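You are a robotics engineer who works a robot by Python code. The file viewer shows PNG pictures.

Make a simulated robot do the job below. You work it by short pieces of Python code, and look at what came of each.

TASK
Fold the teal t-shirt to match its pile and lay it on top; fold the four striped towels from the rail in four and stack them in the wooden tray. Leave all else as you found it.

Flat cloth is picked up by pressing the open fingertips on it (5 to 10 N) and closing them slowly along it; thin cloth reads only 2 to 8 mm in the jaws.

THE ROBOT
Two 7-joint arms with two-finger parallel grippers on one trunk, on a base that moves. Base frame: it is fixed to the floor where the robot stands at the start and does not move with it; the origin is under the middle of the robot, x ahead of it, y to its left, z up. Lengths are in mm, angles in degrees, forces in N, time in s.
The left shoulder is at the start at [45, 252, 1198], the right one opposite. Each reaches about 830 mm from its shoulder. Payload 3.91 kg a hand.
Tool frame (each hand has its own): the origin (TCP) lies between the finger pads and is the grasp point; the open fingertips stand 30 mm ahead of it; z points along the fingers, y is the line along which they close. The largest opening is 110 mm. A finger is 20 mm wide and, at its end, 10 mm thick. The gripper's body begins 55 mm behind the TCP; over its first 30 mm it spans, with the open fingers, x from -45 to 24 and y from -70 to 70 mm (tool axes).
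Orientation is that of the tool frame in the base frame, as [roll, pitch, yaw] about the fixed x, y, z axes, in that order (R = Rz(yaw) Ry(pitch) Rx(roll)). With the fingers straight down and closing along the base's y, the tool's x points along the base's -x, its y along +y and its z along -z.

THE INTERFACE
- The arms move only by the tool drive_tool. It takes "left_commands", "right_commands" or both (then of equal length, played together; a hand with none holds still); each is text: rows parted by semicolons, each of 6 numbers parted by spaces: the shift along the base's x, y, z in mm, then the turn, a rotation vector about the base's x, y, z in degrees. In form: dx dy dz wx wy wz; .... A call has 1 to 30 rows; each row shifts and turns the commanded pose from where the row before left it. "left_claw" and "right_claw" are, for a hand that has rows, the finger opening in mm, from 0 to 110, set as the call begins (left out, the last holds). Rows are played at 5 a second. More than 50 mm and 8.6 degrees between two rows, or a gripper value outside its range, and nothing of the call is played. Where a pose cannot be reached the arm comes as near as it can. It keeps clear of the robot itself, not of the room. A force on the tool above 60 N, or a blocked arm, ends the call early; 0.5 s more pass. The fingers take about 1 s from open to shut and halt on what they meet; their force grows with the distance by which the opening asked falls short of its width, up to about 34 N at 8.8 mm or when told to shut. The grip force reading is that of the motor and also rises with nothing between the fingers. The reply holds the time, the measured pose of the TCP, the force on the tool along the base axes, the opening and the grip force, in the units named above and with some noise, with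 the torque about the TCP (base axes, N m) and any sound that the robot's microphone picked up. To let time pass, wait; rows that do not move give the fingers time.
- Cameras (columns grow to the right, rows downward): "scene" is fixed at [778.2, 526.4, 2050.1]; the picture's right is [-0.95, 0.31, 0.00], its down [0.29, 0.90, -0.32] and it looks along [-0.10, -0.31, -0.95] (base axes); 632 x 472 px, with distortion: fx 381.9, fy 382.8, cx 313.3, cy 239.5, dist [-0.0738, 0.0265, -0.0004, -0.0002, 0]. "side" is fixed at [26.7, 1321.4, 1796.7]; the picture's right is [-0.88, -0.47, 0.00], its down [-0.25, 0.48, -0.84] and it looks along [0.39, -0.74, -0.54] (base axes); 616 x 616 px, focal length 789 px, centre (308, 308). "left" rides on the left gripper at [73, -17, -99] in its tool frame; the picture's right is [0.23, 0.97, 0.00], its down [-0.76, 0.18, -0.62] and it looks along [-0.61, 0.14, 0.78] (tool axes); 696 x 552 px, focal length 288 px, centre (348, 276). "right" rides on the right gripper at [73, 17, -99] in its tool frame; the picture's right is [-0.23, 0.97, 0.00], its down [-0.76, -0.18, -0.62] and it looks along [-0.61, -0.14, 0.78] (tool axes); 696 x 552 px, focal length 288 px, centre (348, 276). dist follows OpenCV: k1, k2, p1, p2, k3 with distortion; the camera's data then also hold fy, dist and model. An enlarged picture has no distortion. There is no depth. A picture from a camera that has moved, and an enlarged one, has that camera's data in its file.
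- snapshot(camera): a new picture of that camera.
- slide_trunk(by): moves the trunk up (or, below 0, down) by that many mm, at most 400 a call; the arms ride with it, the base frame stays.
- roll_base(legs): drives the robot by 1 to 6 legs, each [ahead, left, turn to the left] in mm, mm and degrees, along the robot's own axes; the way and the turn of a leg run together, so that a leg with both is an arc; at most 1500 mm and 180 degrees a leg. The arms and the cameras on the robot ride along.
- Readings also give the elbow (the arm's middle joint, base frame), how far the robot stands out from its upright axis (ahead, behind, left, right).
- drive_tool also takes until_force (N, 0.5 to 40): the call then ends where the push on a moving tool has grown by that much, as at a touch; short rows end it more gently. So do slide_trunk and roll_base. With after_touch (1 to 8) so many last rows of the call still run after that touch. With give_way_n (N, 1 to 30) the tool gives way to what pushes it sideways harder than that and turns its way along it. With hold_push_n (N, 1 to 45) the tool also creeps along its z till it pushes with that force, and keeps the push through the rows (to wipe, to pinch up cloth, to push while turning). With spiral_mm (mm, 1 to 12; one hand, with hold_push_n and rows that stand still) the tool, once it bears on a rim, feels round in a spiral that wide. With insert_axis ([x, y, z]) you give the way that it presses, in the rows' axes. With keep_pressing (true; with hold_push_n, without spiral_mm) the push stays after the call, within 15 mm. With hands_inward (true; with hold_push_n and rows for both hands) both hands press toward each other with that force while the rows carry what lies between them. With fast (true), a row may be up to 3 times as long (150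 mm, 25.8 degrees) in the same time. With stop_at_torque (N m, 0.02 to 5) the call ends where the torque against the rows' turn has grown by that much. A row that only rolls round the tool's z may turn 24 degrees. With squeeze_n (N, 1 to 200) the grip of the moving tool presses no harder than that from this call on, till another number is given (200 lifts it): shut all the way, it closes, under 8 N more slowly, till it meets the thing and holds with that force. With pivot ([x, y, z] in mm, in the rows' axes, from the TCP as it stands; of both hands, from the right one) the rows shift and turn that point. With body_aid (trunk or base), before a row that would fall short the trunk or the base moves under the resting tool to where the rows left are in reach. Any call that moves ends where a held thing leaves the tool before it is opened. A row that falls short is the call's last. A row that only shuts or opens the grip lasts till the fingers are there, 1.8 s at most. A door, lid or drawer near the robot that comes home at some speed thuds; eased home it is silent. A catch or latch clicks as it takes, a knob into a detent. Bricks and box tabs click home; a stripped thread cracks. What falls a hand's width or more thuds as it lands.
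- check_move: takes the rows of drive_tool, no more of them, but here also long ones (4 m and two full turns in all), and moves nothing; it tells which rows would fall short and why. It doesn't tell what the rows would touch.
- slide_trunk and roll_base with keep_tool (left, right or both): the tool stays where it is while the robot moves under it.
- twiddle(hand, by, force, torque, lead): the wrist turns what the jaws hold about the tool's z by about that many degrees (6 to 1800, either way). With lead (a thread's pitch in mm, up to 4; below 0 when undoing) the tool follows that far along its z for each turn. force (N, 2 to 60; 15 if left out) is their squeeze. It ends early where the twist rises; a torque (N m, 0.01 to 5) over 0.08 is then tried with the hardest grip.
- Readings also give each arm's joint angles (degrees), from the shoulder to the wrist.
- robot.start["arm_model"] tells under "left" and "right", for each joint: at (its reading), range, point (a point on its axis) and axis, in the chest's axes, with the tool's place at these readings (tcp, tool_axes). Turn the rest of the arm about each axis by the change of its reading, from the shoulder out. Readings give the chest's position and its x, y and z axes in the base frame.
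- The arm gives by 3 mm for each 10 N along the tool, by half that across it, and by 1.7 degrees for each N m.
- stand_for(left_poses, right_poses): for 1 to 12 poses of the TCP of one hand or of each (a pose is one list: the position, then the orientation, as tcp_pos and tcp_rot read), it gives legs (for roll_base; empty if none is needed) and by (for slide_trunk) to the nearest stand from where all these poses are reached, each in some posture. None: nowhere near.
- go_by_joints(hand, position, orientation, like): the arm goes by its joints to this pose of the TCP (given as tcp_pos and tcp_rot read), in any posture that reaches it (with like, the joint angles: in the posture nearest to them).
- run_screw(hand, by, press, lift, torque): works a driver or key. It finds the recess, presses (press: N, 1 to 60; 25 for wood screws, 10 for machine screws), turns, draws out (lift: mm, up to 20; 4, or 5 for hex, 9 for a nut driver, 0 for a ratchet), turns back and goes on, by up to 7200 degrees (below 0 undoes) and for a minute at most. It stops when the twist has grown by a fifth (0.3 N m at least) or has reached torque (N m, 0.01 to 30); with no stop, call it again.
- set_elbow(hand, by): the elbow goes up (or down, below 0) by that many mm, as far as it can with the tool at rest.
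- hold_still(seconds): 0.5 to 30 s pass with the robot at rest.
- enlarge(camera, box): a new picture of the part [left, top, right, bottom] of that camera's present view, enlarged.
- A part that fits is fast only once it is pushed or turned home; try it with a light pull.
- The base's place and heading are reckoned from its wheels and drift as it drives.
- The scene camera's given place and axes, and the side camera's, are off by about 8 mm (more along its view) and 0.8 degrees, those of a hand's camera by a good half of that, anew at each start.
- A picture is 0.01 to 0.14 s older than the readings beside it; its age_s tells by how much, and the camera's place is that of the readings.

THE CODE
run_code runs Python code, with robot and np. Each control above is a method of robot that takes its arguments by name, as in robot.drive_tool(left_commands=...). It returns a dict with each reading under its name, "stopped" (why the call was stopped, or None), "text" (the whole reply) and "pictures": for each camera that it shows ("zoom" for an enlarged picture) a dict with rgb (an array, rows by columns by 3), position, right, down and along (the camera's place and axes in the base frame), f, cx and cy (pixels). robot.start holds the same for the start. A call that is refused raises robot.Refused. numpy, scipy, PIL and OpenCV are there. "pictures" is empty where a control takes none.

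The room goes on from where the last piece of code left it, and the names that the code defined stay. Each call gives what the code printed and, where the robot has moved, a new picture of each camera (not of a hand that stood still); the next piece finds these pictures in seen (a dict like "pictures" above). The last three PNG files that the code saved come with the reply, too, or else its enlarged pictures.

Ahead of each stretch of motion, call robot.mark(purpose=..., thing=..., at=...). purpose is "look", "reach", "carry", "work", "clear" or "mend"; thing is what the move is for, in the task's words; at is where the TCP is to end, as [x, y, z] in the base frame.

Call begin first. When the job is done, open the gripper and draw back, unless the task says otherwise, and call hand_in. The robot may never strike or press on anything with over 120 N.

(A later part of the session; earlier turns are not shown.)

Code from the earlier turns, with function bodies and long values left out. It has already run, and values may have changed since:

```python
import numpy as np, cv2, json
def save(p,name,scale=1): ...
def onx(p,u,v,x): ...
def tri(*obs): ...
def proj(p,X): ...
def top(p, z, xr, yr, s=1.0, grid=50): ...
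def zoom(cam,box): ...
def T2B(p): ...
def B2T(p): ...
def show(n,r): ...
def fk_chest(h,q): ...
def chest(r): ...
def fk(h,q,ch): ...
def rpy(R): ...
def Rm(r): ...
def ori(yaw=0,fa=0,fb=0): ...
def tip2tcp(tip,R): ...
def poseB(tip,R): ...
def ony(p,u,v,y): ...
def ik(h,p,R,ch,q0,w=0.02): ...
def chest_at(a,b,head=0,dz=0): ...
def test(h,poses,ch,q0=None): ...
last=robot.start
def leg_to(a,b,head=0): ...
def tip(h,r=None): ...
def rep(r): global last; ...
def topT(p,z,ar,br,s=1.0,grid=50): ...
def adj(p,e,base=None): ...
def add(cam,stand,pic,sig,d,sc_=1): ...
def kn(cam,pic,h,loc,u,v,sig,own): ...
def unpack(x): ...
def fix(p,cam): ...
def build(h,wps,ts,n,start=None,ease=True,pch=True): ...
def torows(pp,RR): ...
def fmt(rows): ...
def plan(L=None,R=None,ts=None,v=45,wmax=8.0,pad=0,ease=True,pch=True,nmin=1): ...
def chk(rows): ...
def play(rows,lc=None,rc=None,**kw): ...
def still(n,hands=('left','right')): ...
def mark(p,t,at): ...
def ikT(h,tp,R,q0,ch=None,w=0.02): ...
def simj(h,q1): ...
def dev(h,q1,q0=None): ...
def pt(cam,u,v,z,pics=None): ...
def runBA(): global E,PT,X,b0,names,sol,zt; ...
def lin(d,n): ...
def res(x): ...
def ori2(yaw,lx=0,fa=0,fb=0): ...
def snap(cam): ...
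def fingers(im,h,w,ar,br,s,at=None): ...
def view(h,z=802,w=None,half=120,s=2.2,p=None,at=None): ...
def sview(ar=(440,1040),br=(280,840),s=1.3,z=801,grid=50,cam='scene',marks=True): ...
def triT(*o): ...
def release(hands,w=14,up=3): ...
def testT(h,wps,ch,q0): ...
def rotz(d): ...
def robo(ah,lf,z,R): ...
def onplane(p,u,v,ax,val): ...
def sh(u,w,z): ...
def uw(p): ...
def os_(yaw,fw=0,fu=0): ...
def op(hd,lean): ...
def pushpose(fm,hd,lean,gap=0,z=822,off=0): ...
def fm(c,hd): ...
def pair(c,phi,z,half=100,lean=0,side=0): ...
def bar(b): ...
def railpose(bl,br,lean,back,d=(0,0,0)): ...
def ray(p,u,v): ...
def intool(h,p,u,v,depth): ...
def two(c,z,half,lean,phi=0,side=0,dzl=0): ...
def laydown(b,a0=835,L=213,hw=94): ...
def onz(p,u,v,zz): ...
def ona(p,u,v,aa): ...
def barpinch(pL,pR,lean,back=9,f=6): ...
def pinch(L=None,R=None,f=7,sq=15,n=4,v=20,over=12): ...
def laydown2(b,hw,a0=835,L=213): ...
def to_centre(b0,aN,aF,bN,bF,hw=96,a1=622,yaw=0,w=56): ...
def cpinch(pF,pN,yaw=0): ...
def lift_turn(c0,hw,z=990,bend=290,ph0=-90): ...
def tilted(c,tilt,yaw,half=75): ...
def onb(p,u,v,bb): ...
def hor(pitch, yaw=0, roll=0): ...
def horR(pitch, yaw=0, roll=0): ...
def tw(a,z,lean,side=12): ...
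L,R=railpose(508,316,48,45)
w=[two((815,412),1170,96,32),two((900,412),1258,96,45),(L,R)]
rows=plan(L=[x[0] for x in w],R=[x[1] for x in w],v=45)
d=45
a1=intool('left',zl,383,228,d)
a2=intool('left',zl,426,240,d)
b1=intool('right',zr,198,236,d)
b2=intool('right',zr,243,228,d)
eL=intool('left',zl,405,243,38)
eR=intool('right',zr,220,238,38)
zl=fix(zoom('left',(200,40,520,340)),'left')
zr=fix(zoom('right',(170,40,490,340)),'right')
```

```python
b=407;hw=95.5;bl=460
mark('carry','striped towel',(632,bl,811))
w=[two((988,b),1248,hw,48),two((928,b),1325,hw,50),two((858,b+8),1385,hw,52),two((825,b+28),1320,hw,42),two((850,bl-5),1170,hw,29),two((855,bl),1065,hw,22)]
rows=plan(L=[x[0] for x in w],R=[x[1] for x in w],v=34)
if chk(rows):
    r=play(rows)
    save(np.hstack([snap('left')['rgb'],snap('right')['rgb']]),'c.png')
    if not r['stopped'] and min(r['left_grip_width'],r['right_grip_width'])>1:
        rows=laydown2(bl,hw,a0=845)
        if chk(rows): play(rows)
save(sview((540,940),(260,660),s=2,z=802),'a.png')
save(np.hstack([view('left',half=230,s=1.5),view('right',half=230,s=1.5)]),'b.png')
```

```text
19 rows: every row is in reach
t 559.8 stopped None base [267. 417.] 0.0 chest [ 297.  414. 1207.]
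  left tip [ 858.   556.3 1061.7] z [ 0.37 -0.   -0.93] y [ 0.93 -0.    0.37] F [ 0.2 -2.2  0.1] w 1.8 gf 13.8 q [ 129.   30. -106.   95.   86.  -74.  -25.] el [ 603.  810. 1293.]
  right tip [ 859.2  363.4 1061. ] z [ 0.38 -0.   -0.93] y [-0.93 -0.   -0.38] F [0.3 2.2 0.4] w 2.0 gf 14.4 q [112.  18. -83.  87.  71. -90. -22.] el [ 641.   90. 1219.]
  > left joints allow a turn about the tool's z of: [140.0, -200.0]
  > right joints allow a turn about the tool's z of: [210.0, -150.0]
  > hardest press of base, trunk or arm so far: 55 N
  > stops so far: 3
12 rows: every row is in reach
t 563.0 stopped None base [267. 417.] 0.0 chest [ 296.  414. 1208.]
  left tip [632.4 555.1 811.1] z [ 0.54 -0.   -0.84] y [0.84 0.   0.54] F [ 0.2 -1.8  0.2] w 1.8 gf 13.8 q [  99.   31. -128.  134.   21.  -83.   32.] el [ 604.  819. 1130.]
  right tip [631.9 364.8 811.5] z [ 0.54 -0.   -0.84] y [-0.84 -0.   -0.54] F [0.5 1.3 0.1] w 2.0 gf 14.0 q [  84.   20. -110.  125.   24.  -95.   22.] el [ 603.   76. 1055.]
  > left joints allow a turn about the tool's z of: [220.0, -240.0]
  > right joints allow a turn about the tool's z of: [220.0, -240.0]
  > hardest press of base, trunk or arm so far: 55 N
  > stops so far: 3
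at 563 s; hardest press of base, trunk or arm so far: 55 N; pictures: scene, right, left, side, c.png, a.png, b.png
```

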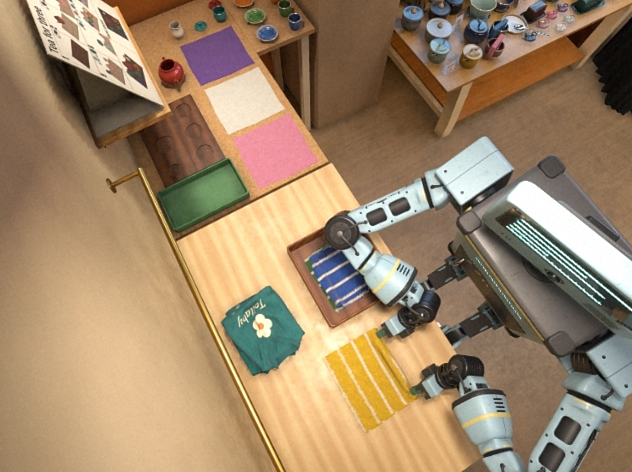

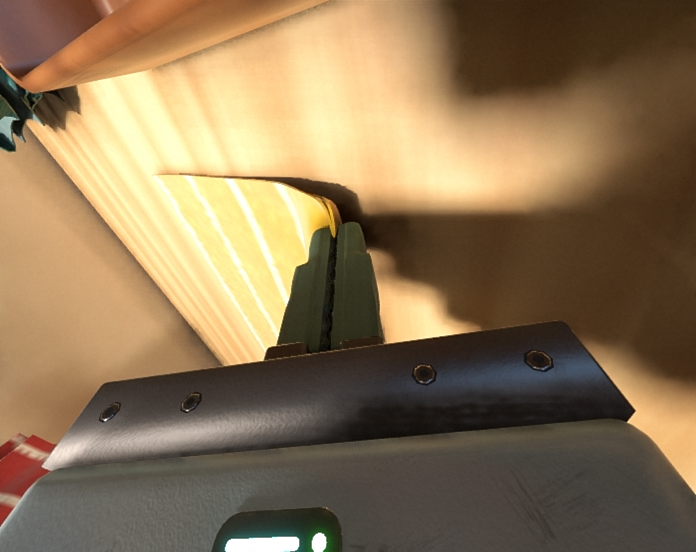

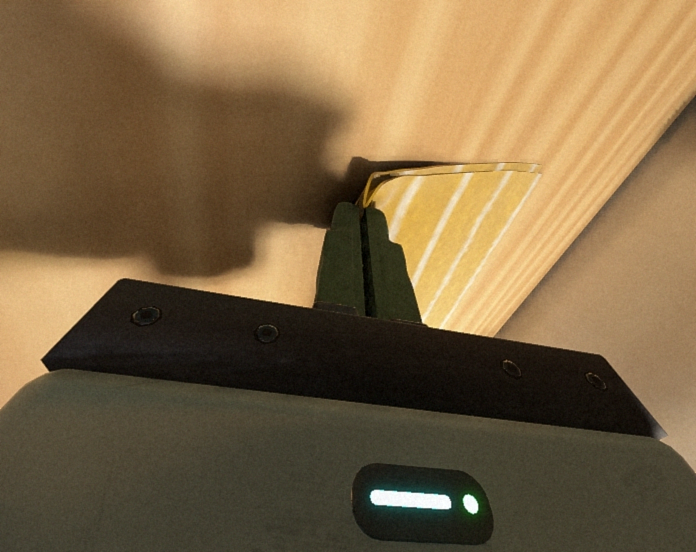

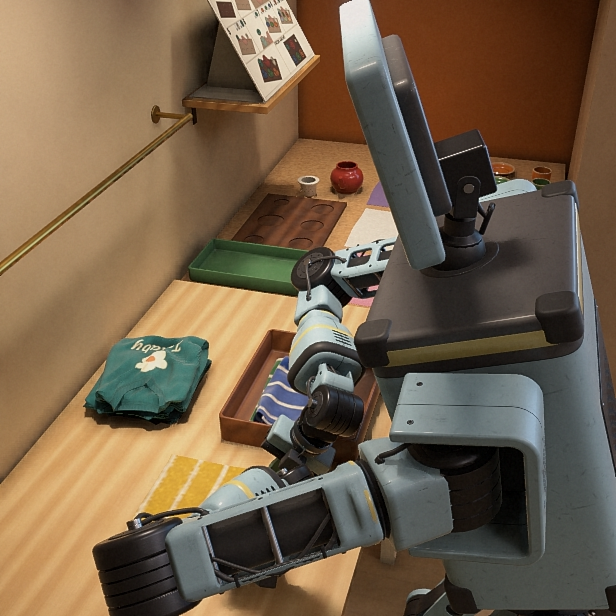

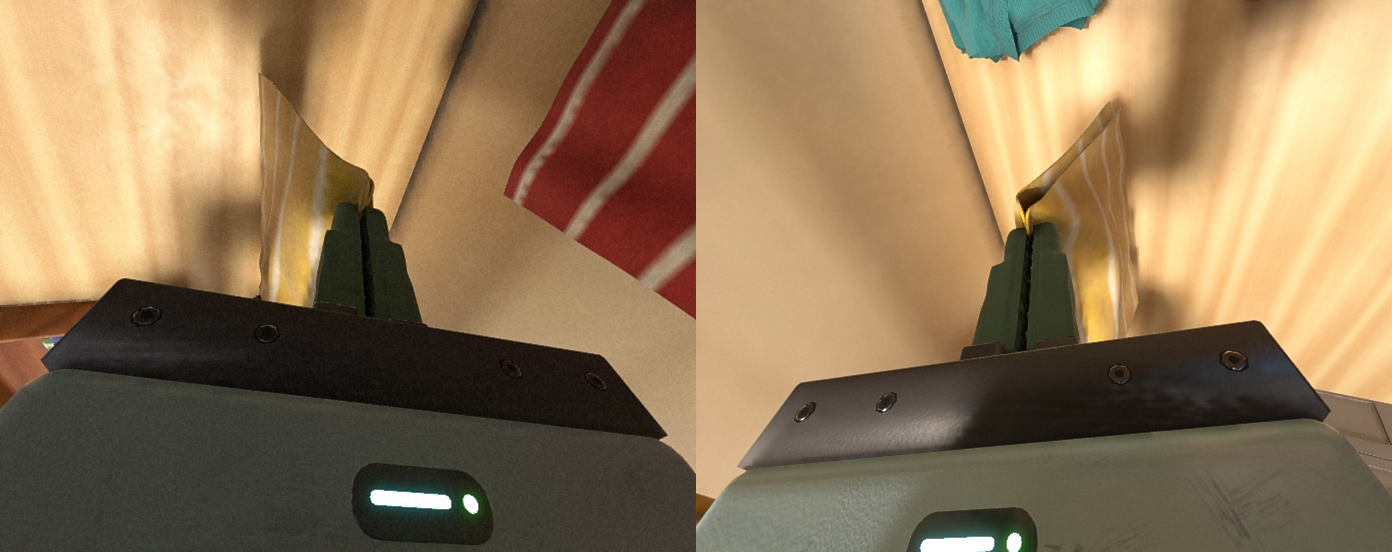

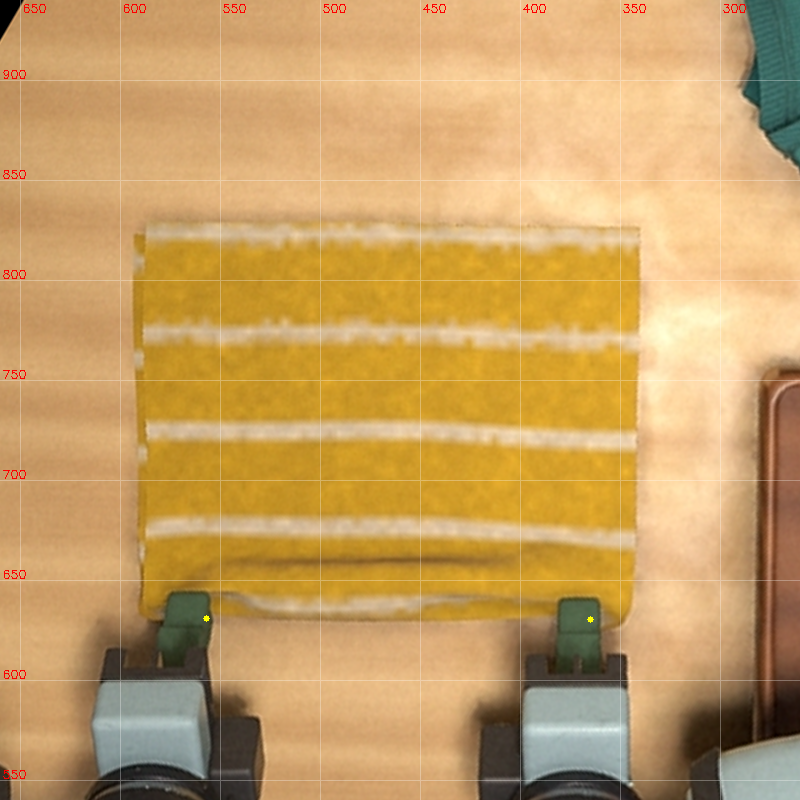

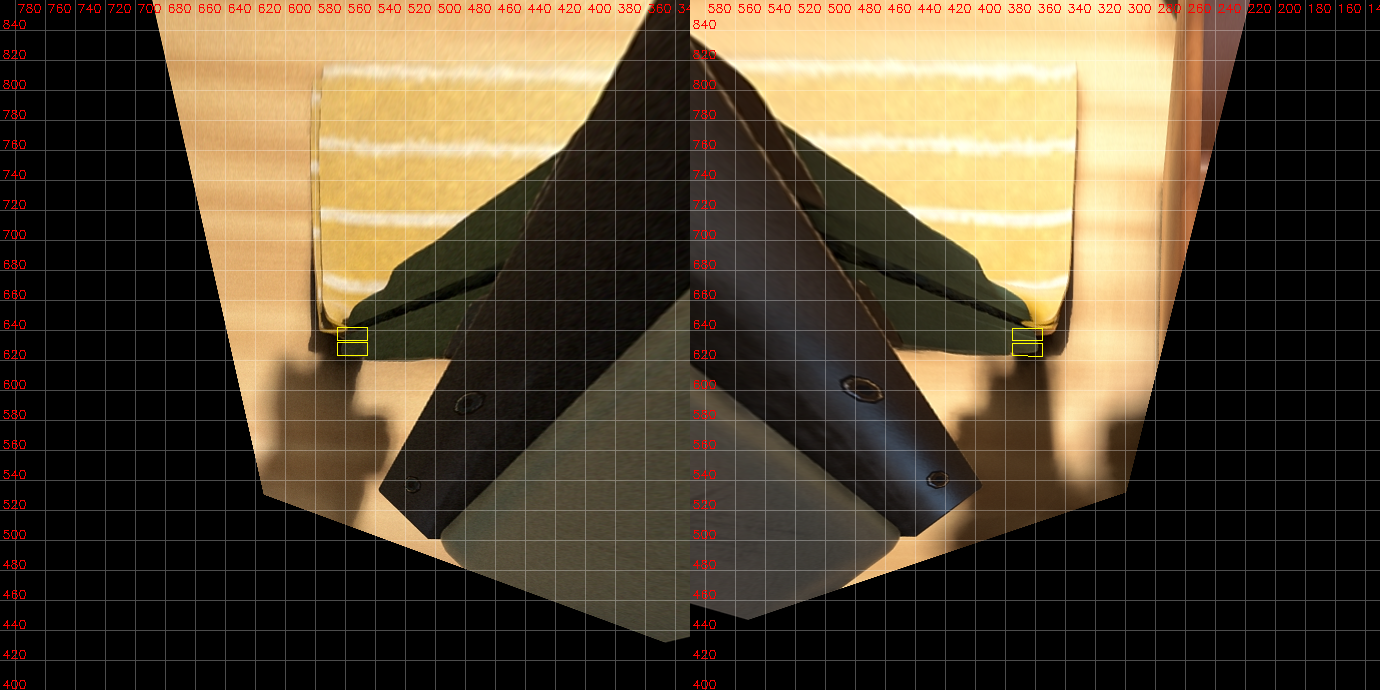

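```python
to_centre(460,648,796,461,459,hw=95.5,a1=632,yaw=0,w=64)
save(np.hstack([view('left',half=170,s=2),view('right',half=170,s=2)]),'b.png')
```

```text
t 564.7 stopped None base [267. 417.] 0.0 chest [ 296.  414. 1208.]
  left tip [617.8 555.7 842. ] z [ 0.47  0.01 -0.88] y [ 0.88 -0.07  0.47] F [ 0.1 -0.5  0.1] w 17.8 gf 0.0 q [ 104.   32. -125.  139.   32.  -83.   26.] el [ 607.  823. 1157.]
  right tip [618.5 363.8 842.2] z [ 0.47  0.   -0.88] y [-0.88  0.07 -0.47] F [ 0.3  0.6 -0.2] w 18.0 gf 0.1 q [  86.   21. -104.  130.   32.  -98.   25.] el [ 607.   69. 1066.]
  > left joints allow a turn about the tool's z of: [220.0, -250.0]
  > right joints allow a turn about the tool's z of: [220.0, -190.0]
  > hardest press of base, trunk or arm so far: 55 N
  > stops so far: 3
13 rows: every row is in reach
t 567.8 stopped None base [267. 417.] 0.0 chest [ 296.  415. 1208.]
  left tip [796.3 458.9 828. ] z [-0. -0. -1.] y [-0. -1.  0.] F [-0.1  0.1 -0.3] w 64.0 gf 0.0 q [ 109.    9. -118.   74.   98.  -62. -117.] el [ 647.  691. 1186.]
  right tip [648.5 461.4 828.3] z [-0.   -0.01 -1.  ] y [ 0.    1.   -0.01] F [-0.1  0.8  0.2] w 63.8 gf 0.0 q [ 77.   6. -82.  96.  58. -97.  86.] el [ 600.  158. 1027.]
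  > left joints allow a turn about the tool's z of: [50.0, -300.0]
  > right joints allow a turn about the tool's z of: [100.0, -260.0]
  > hardest press of base, trunk or arm so far: 55 N
  > stops so far: 3
at 568 s; hardest press of base, trunk or arm so far: 55 N; pictures: scene, right, left, side, b.png
```

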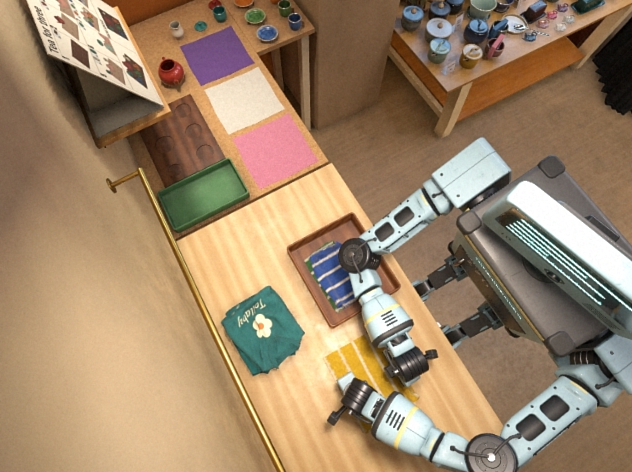

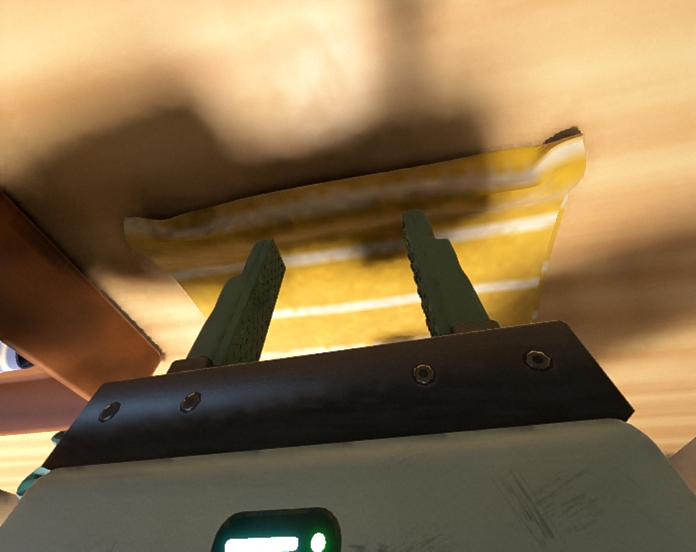

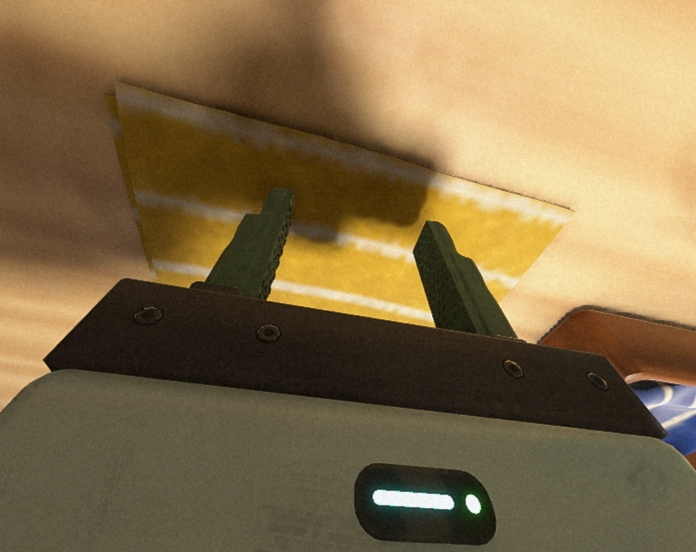

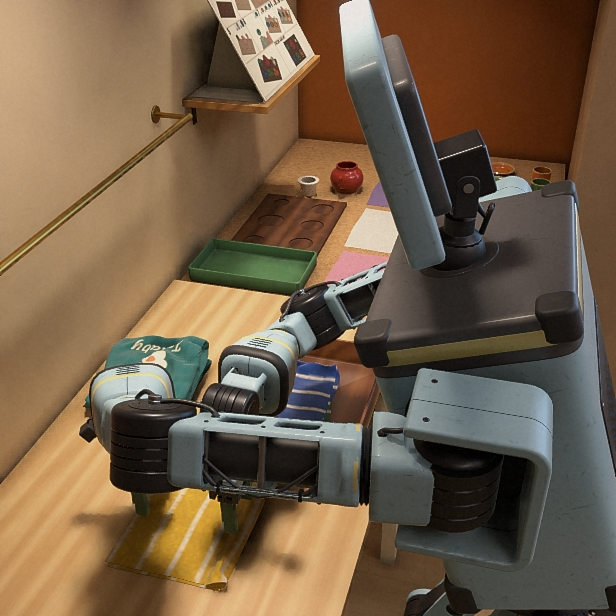

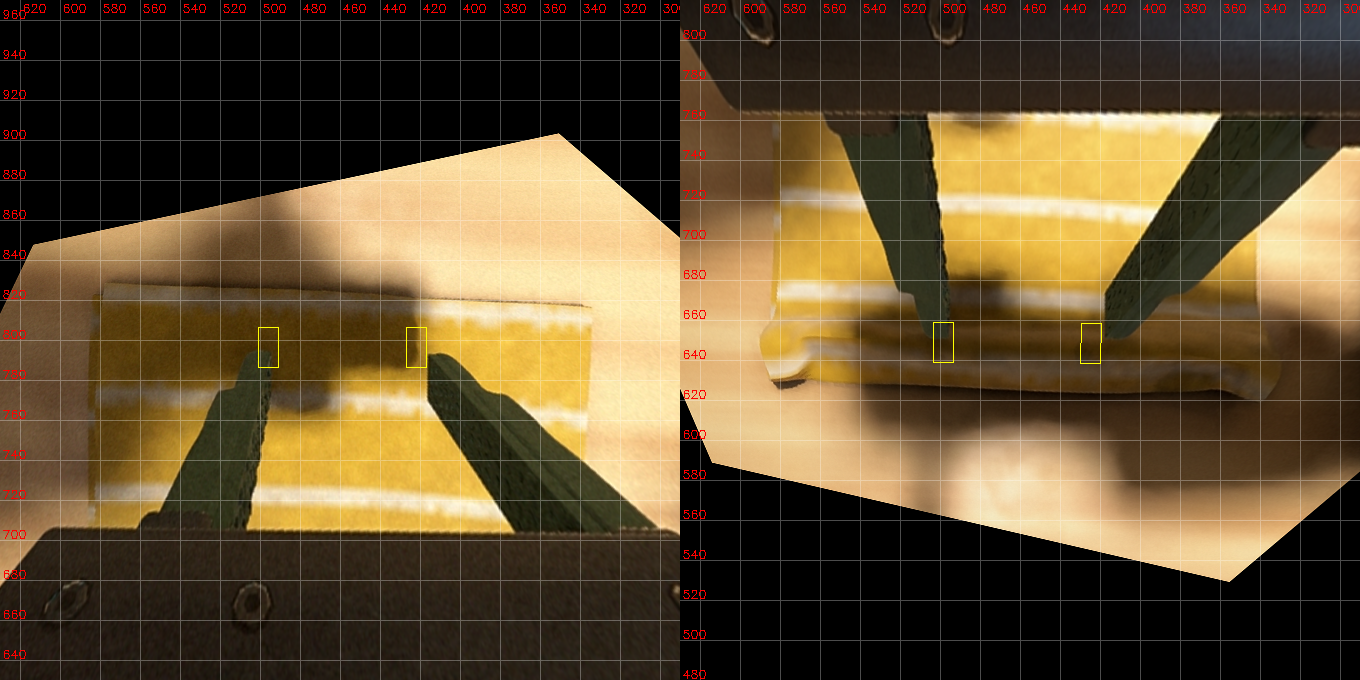

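```python
cpinch((799,459.5),(653,463),-1.5)
save(np.hstack([zoom('left',(270,110,470,290))['rgb'],zoom('right',(230,120,430,300))['rgb']]),'b.png')
```

```text
4 rows: every row is in reach
t 568.7 stopped None base [267. 417.] 0.0 chest [ 296.  414. 1208.]
  left tip [799.  459.5 804.5] z [ 0.    0.01 -1.  ] y [-0.02 -1.   -0.01] F [ 0.2 -0.1 -0.1] w 64.0 gf 0.1 q [ 107.    7. -120.   71.   98.  -61. -119.] el [ 648.  683. 1172.]
  right tip [652.8 463.  802.7] z [ 0. -0. -1.] y [ 0.02  1.   -0.  ] F [0.2 0.5 0.3] w 63.8 gf 0.1 q [ 75.   6. -83.  93.  56. -94.  85.] el [ 594.  160. 1016.]
  > left joints allow a turn about the tool's z of: [50.0, -300.0]
  > right joints allow a turn about the tool's z of: [110.0, -260.0]
  > hardest press of base, trunk or arm so far: 55 N
  > stops so far: 3
t 569.8 stopped None base [267. 417.] 0.0 chest [ 295.  414. 1208.]
  left tip [799.3 459.4 800.2] z [ 0.01  0.   -1.  ] y [-0.02 -1.   -0.  ] F [-2.   2.2 10.8] w 63.8 gf 0.1 q [ 106.    7. -120.   71.   97.  -60. -119.] el [ 647.  683. 1168.]
  right tip [652.4 463.  798.7] z [-0. -0. -1.] y [ 0.03  1.   -0.  ] F [ 1.3 -1.   8.1] w 63.8 gf 0.2 q [ 75.   5. -83.  92.  56. -94.  85.] el [ 593.  160. 1014.]
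  > left joints allow a turn about the tool's z of: [50.0, -300.0]
  > right joints allow a turn about the tool's z of: [120.0, -260.0]
  > hardest press of base, trunk or arm so far: 55 N
  > stops so far: 3
t 573.7 stopped None base [267. 417.] 0.0 chest [ 295.  414. 1207.]
  left tip [799.7 459.3 800.2] z [ 0.01  0.   -1.  ] y [-0.03 -1.   -0.01] F [-0.3  0.7  8.2] w 12.3 gf 12.7 q [ 106.    7. -120.   71.   97.  -60. -119.] el [ 647.  684. 1168.]
  right tip [652.8 463.3 799.1] z [ 0.01  0.01 -1.  ] y [0.03 1.   0.01] F [ 0.7 -0.7  7. ] w 3.7 gf 17.7 q [ 75.   6. -83.  92.  55. -94.  85.] el [ 592.  159. 1013.]
  > left joints allow a turn about the tool's z of: [50.0, -300.0]
  > right joints allow a turn about the tool's z of: [120.0, -260.0]
  > hardest press of base, trunk or arm so far: 55 N
  > stops so far: 3
t 575.7 stopped None base [267. 417.] 0.0 chest [ 296.  414. 1208.]
  left tip [797.5 460.4 841.5] z [-0.01 -0.01 -1.  ] y [-0.03 -1.    0.01] F [ 0.   0.  -0.3] w 9.0 gf 12.8 q [ 110.   10. -117.   75.   99.  -64. -118.] el [ 648.  698. 1191.]
  right tip [652.9 463.3 842.3] z [-0.  0. -1.] y [0.03 1.   0.  ] F [0.3 0.3 0.1] w 3.5 gf 13.1 q [ 77.   5. -79.  96.  59. -99.  87.] el [ 601.  160. 1028.]
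  > left joints allow a turn about the tool's z of: [50.0, -300.0]
  > right joints allow a turn about the tool's z of: [100.0, -260.0]
  > hardest press of base, trunk or arm so far: 55 N
  > stops so far: 3
at 576 s; hardest press of base, trunk or arm so far: 55 N; pictures: scene, right, left, side, b.png
```

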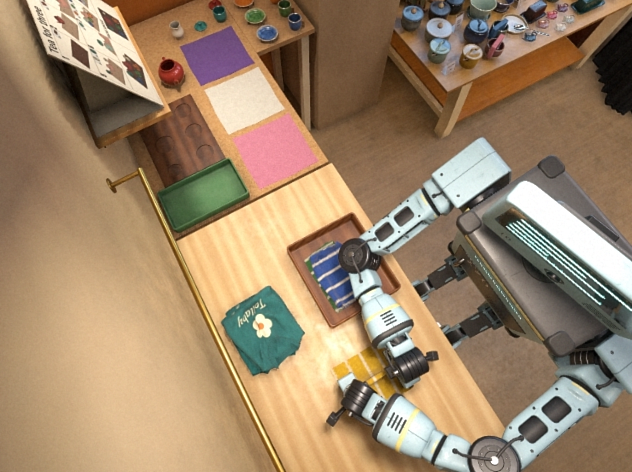

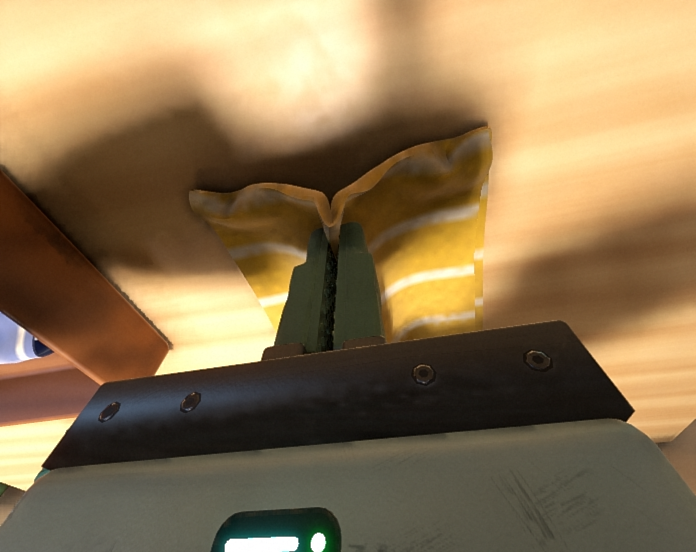

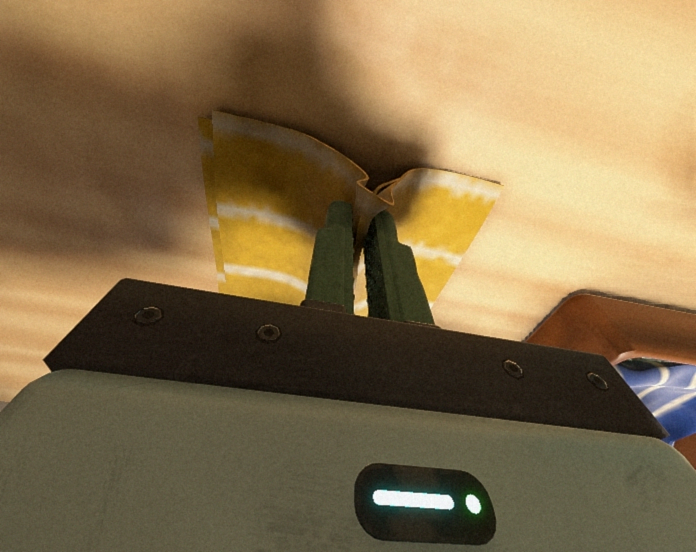

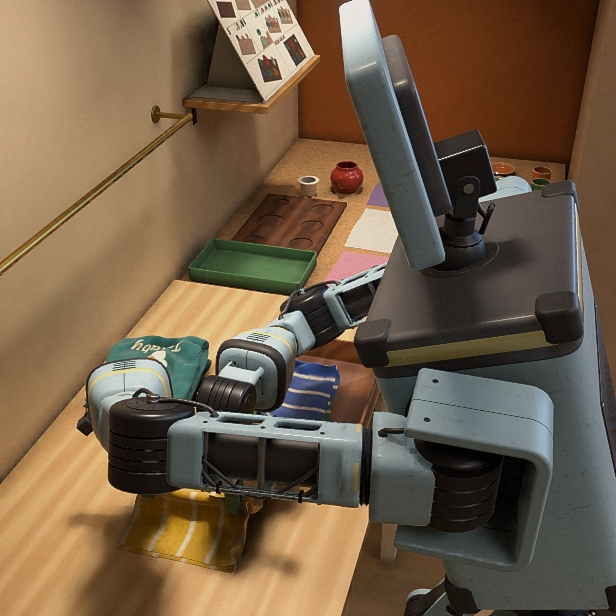

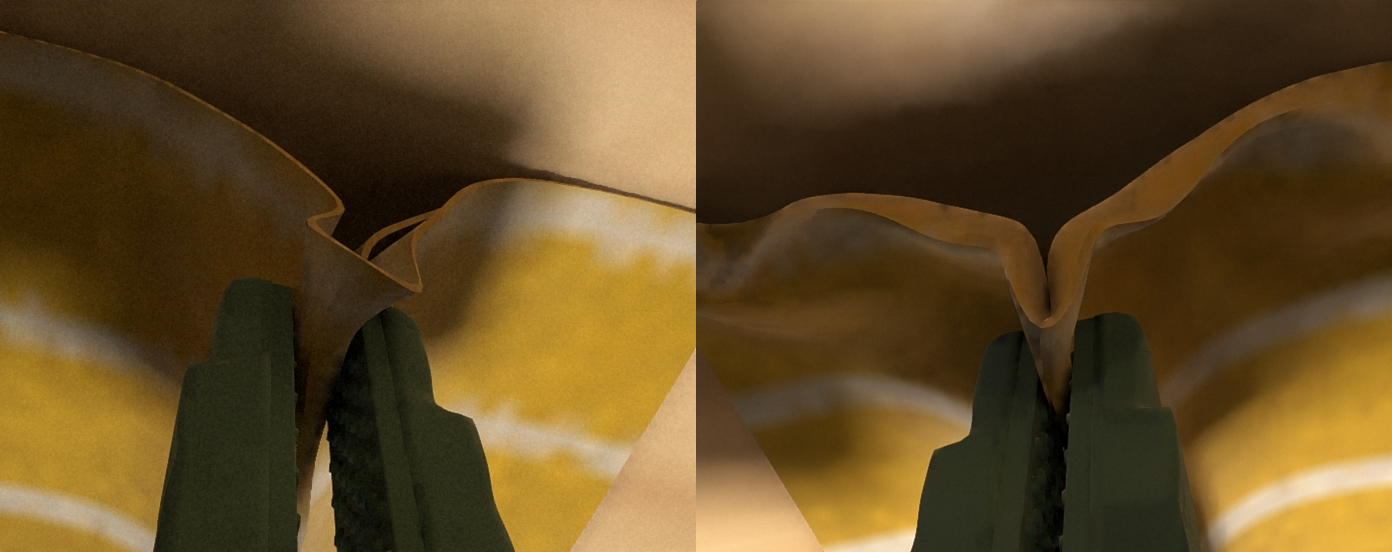

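```python
RL=ori(-181.5,0);RR=ori(-1.5,0)
mark('mend','striped towel',(799,459.5,801))
play(plan(L=[((799,459.5,812),RL)],R=[((653,463,806),RR)],v=16))
play({'left':np.vstack([np.zeros((2,6)),lin([0,0,-8],2)])},34)
save(zoom('left',(270,110,470,290)),'a.png')
rep(robot.drive_tool(left_commands=fmt(np.zeros((3,6))),hold_push_n=8))
play(still(3,('left',)),0,hold_push_n=8,squeeze_n=30)
save(zoom('left',(270,110,470,290)),'b.png')
```

```text
t 577.5 stopped None base [267. 417.] 0.0 chest [ 296.  414. 1208.]
  left tip [799.6 459.8 812.2] z [ 0.  0. -1.] y [-0.03 -1.   -0.  ] F [-0.8  0.1  0.4] w 9.0 gf 12.9 q [ 107.    8. -119.   72.   98.  -62. -119.] el [ 648.  687. 1175.]
  right tip [652.6 463.5 807.6] z [ 0.  0. -1.] y [0.02 1.   0.  ] F [1.4 1.  5.8] w 3.5 gf 13.7 q [ 75.   6. -82.  93.  56. -95.  84.] el [ 592.  160. 1015.]
  > left joints allow a turn about the tool's z of: [50.0, -300.0]
  > right joints allow a turn about the tool's z of: [110.0, -260.0]
  > hardest press of base, trunk or arm so far: 55 N
  > stops so far: 3
t 578.9 stopped None base [267. 417.] 0.0 chest [ 296.  414. 1208.]
  left tip [799.4 459.6 804.9] z [ 0.  0. -1.] y [-0.03 -1.   -0.  ] F [-0.2 -0.2  0.7] w 34.1 gf 0.1 q [ 106.    8. -119.   71.   97.  -61. -119.] el [ 647.  686. 1170.]
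  right tip [652.6 463.3 807.6] z [ 0.  0. -1.] y [0.02 1.   0.  ] F [1.1 1.  5.7] w 3.5 gf 13.5 q [ 75.   6. -82.  93.  56. -95.  84.] el [ 592.  160. 1015.]
  > left joints allow a turn about the tool's z of: [50.0, -300.0]
  > hardest press of base, trunk or arm so far: 55 N
  > stops so far: 3
t 579.8 stopped None base [267. 417.] 0.0 chest [ 296.  415. 1208.]
  left tip [799.4 459.4 802.2] z [ 0. -0. -1.] y [-0.02 -1.   -0.  ] F [-1.   0.7  6.9] w 34.1 gf 0.1 q [ 106.    8. -119.   71.   97.  -61. -119.] el [ 647.  685. 1167.]
  right tip [652.3 463.3 807.7] z [ 0.  0. -1.] y [0.02 1.   0.  ] F [1.2 0.9 5.5] w 3.5 gf 13.2 q [ 75.   6. -82.  93.  56. -95.  84.] el [ 592.  160. 1015.]
  > left joints allow a turn about the tool's z of: [50.0, -300.0]
  > hardest press of base, trunk or arm so far: 55 N
  > stops so far: 3
t 581.4 stopped None base [267. 417.] 0.0 chest [ 296.  414. 1208.]
  left tip [799.2 458.5 802.4] z [ 0.01 -0.   -1.  ] y [-0.03 -1.    0.  ] F [-0.3 -1.   8.3] w 9.0 gf 28.6 q [ 106.    8. -119.   71.   97.  -61. -119.] el [ 647.  685. 1167.]
  right tip [652.1 463.2 807.7] z [ 0.  0. -1.] y [0.02 1.   0.  ] F [0.9 0.8 5.6] w 3.5 gf 13.2 q [ 75.   6. -82.  93.  56. -95.  84.] el [ 592.  160. 1015.]
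  > left joints allow a turn about the tool's z of: [50.0, -300.0]
  > hardest press of base, trunk or arm so far: 55 N
  > stops so far: 3
at 581 s; hardest press of base, trunk or arm so far: 55 N; pictures: scene, right, left, side, a.png, b.png
```

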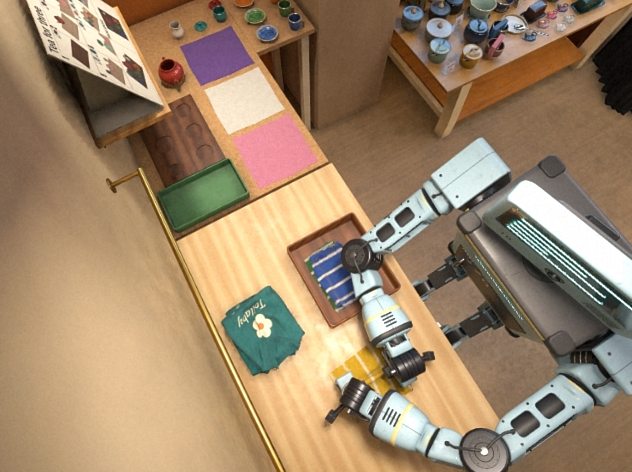

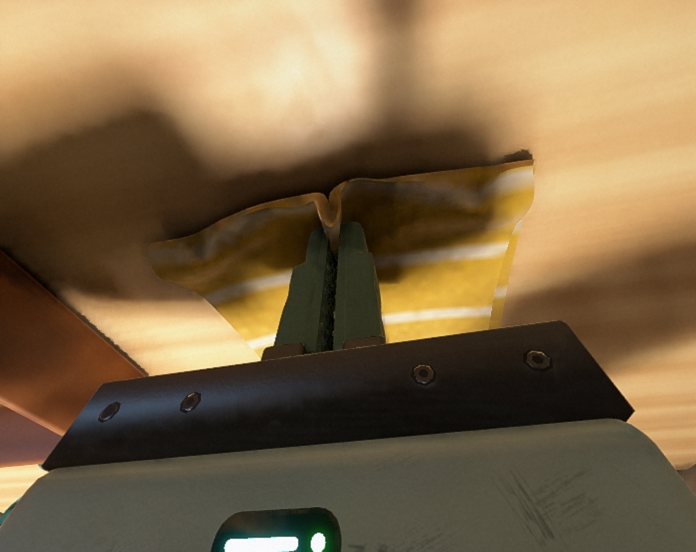

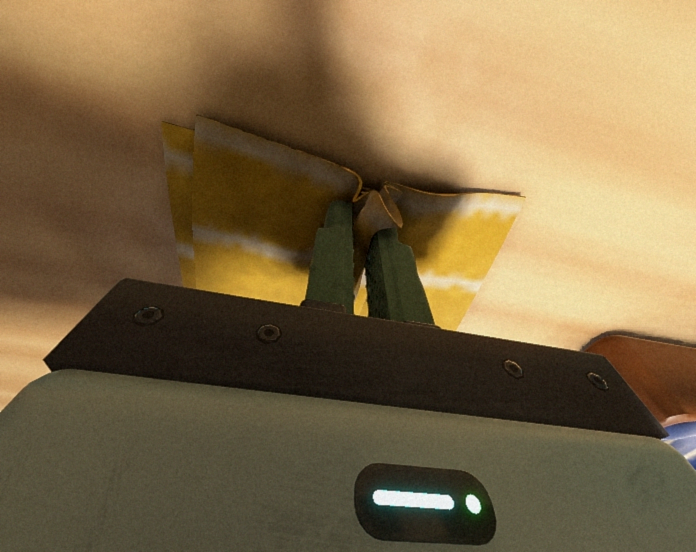

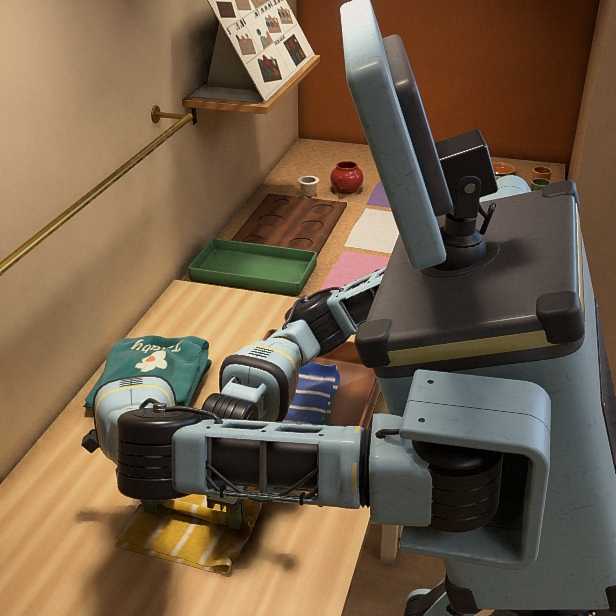

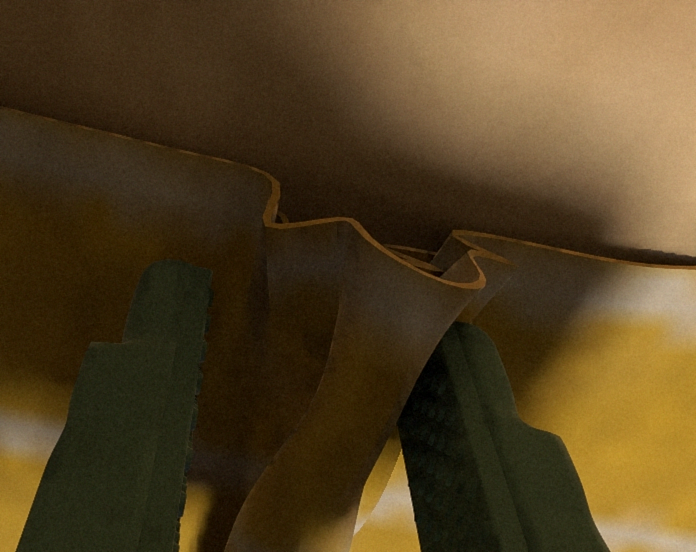

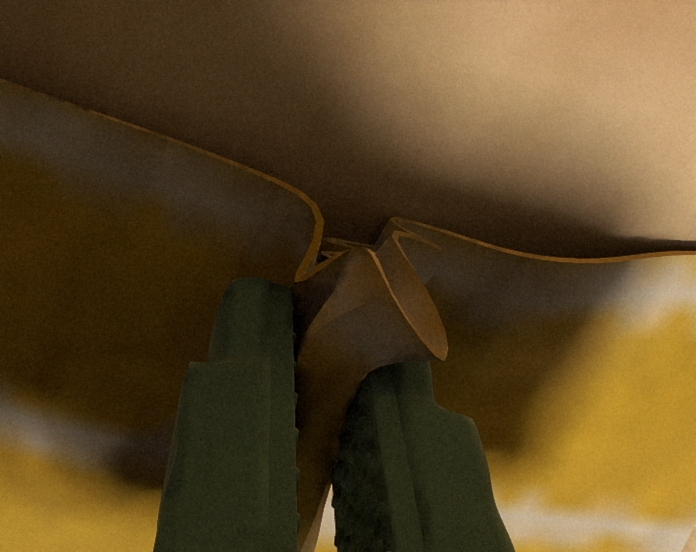

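```python
play(still(5,('left',)),84,hold_push_n=5)
save(zoom('left',(150,80,550,330)),'a.png')
save(zoom('side',(90,470,280,600)),'b.png')
```

```text
t 583.2 stopped None base [267. 417.] 0.0 chest [ 296.  415. 1208.]
  left tip [799.5 460.  802.3] z [ 0.   -0.01 -1.  ] y [-0.03 -1.    0.01] F [-0.9  1.5  5.2] w 83.6 gf 0.0 q [ 106.    8. -119.   71.   97.  -61. -119.] el [ 647.  688. 1167.]
  right tip [653.6 462.8 807.5] z [ 0.  0. -1.] y [0.02 1.   0.  ] F [2.6 0.4 5.1] w 3.5 gf 13.2 q [ 75.   6. -82.  93.  56. -95.  84.] el [ 592.  160. 1015.]
  > left joints allow a turn about the tool's z of: [50.0, -300.0]
  > hardest press of base, trunk or arm so far: 55 N
  > stops so far: 3
at 583 s; hardest press of base, trunk or arm so far: 55 N; pictures: scene, left, side, a.png, b.png
```

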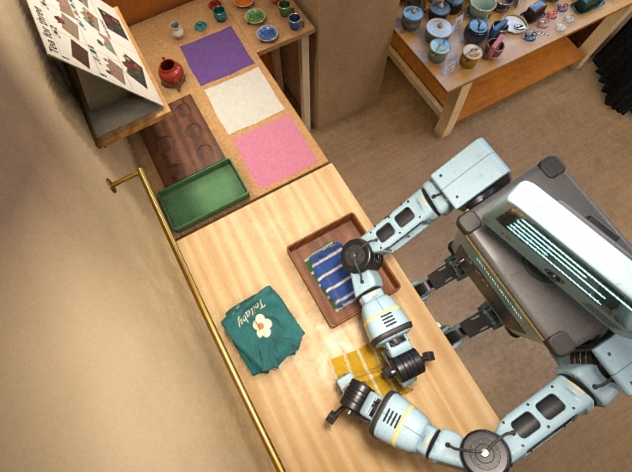

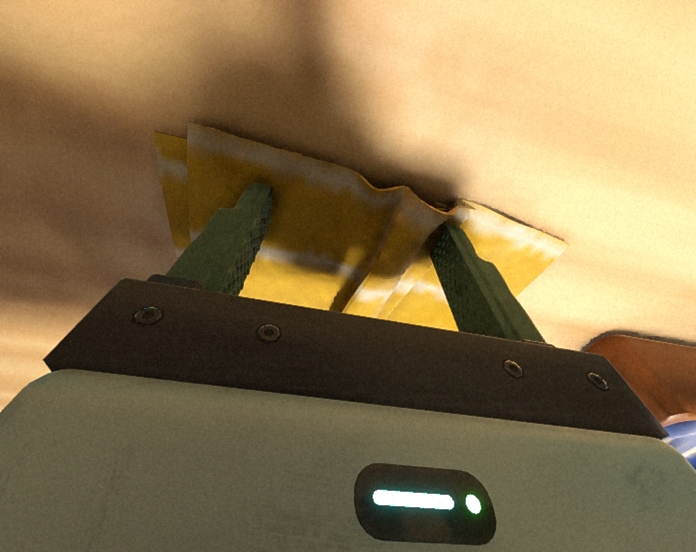

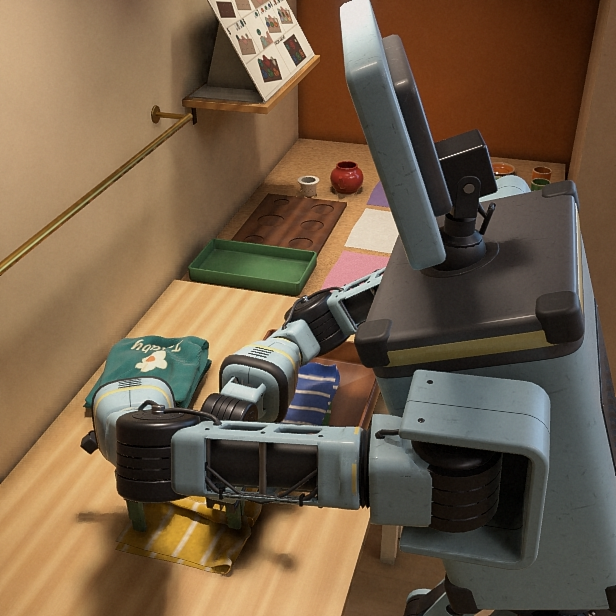

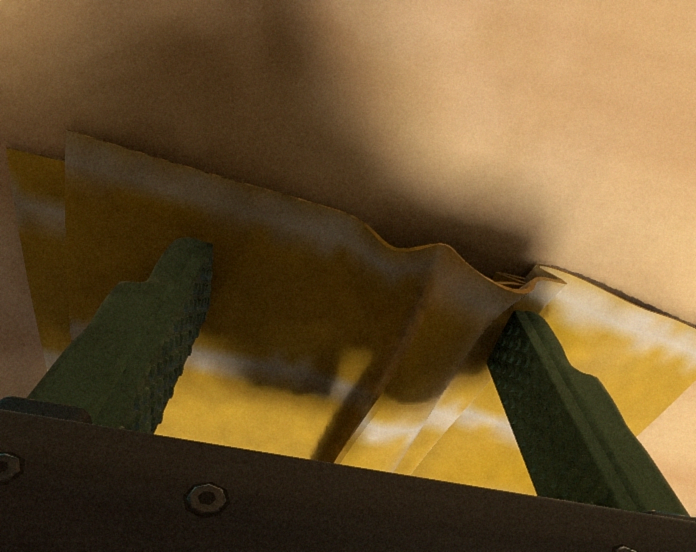

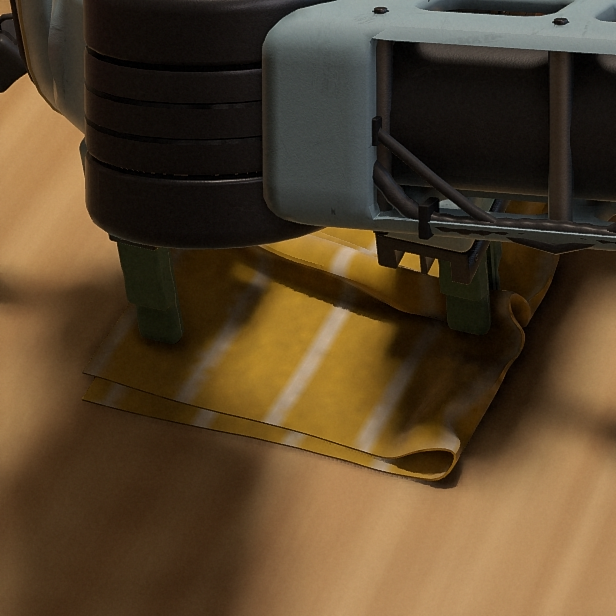

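```python
M=lambda h,r=None:B2T((r or last)[h+'_moment'])
print('pressed moment',M('left'),'right',M('right'))
play(plan(L=[((800,458,822),RL),((800,432,828),RL)],v=14),72)
M0L=M('left');F0L=B2T(last['left_force']);print('free moment',M0L,F0L)
save(view('left',half=140,s=2.6),'a.png');save(zoom('left',(200,110,600,330)),'b.png')
```

```text
pressed moment [-0.17644881  0.03557832 -0.06      ] right [-0.05897658 -0.09012082  0.02      ]
t 584.5 stopped None base [267. 417.] 0.0 chest [ 296.  415. 1208.]
  left tip [799.8 431.4 825.6] z [-0.    0.01 -1.  ] y [-0.03 -1.   -0.01] F [-0.1  0.2 -0.2] w 72.6 gf 0.2 q [ 107.    5. -116.   69.   98.  -65. -118.] el [ 648.  666. 1174.]
  right tip [652.7 463.3 807.7] z [ 0.  0. -1.] y [0.02 1.   0.  ] F [1.1 0.7 4.8] w 3.5 gf 13.5 q [ 75.   6. -82.  93.  56. -95.  84.] el [ 592.  160. 1015.]
  > left joints allow a turn about the tool's z of: [50.0, -300.0]
  > hardest press of base, trunk or arm so far: 55 N
  > stops so far: 3
free moment [-0.021582   -0.00584956 -0.01      ] [-0.05849565  0.21581997 -0.2       ]
at 584 s; hardest press of base, trunk or arm so far: 55 N; pictures: scene, left, side, a.png, b.png
```

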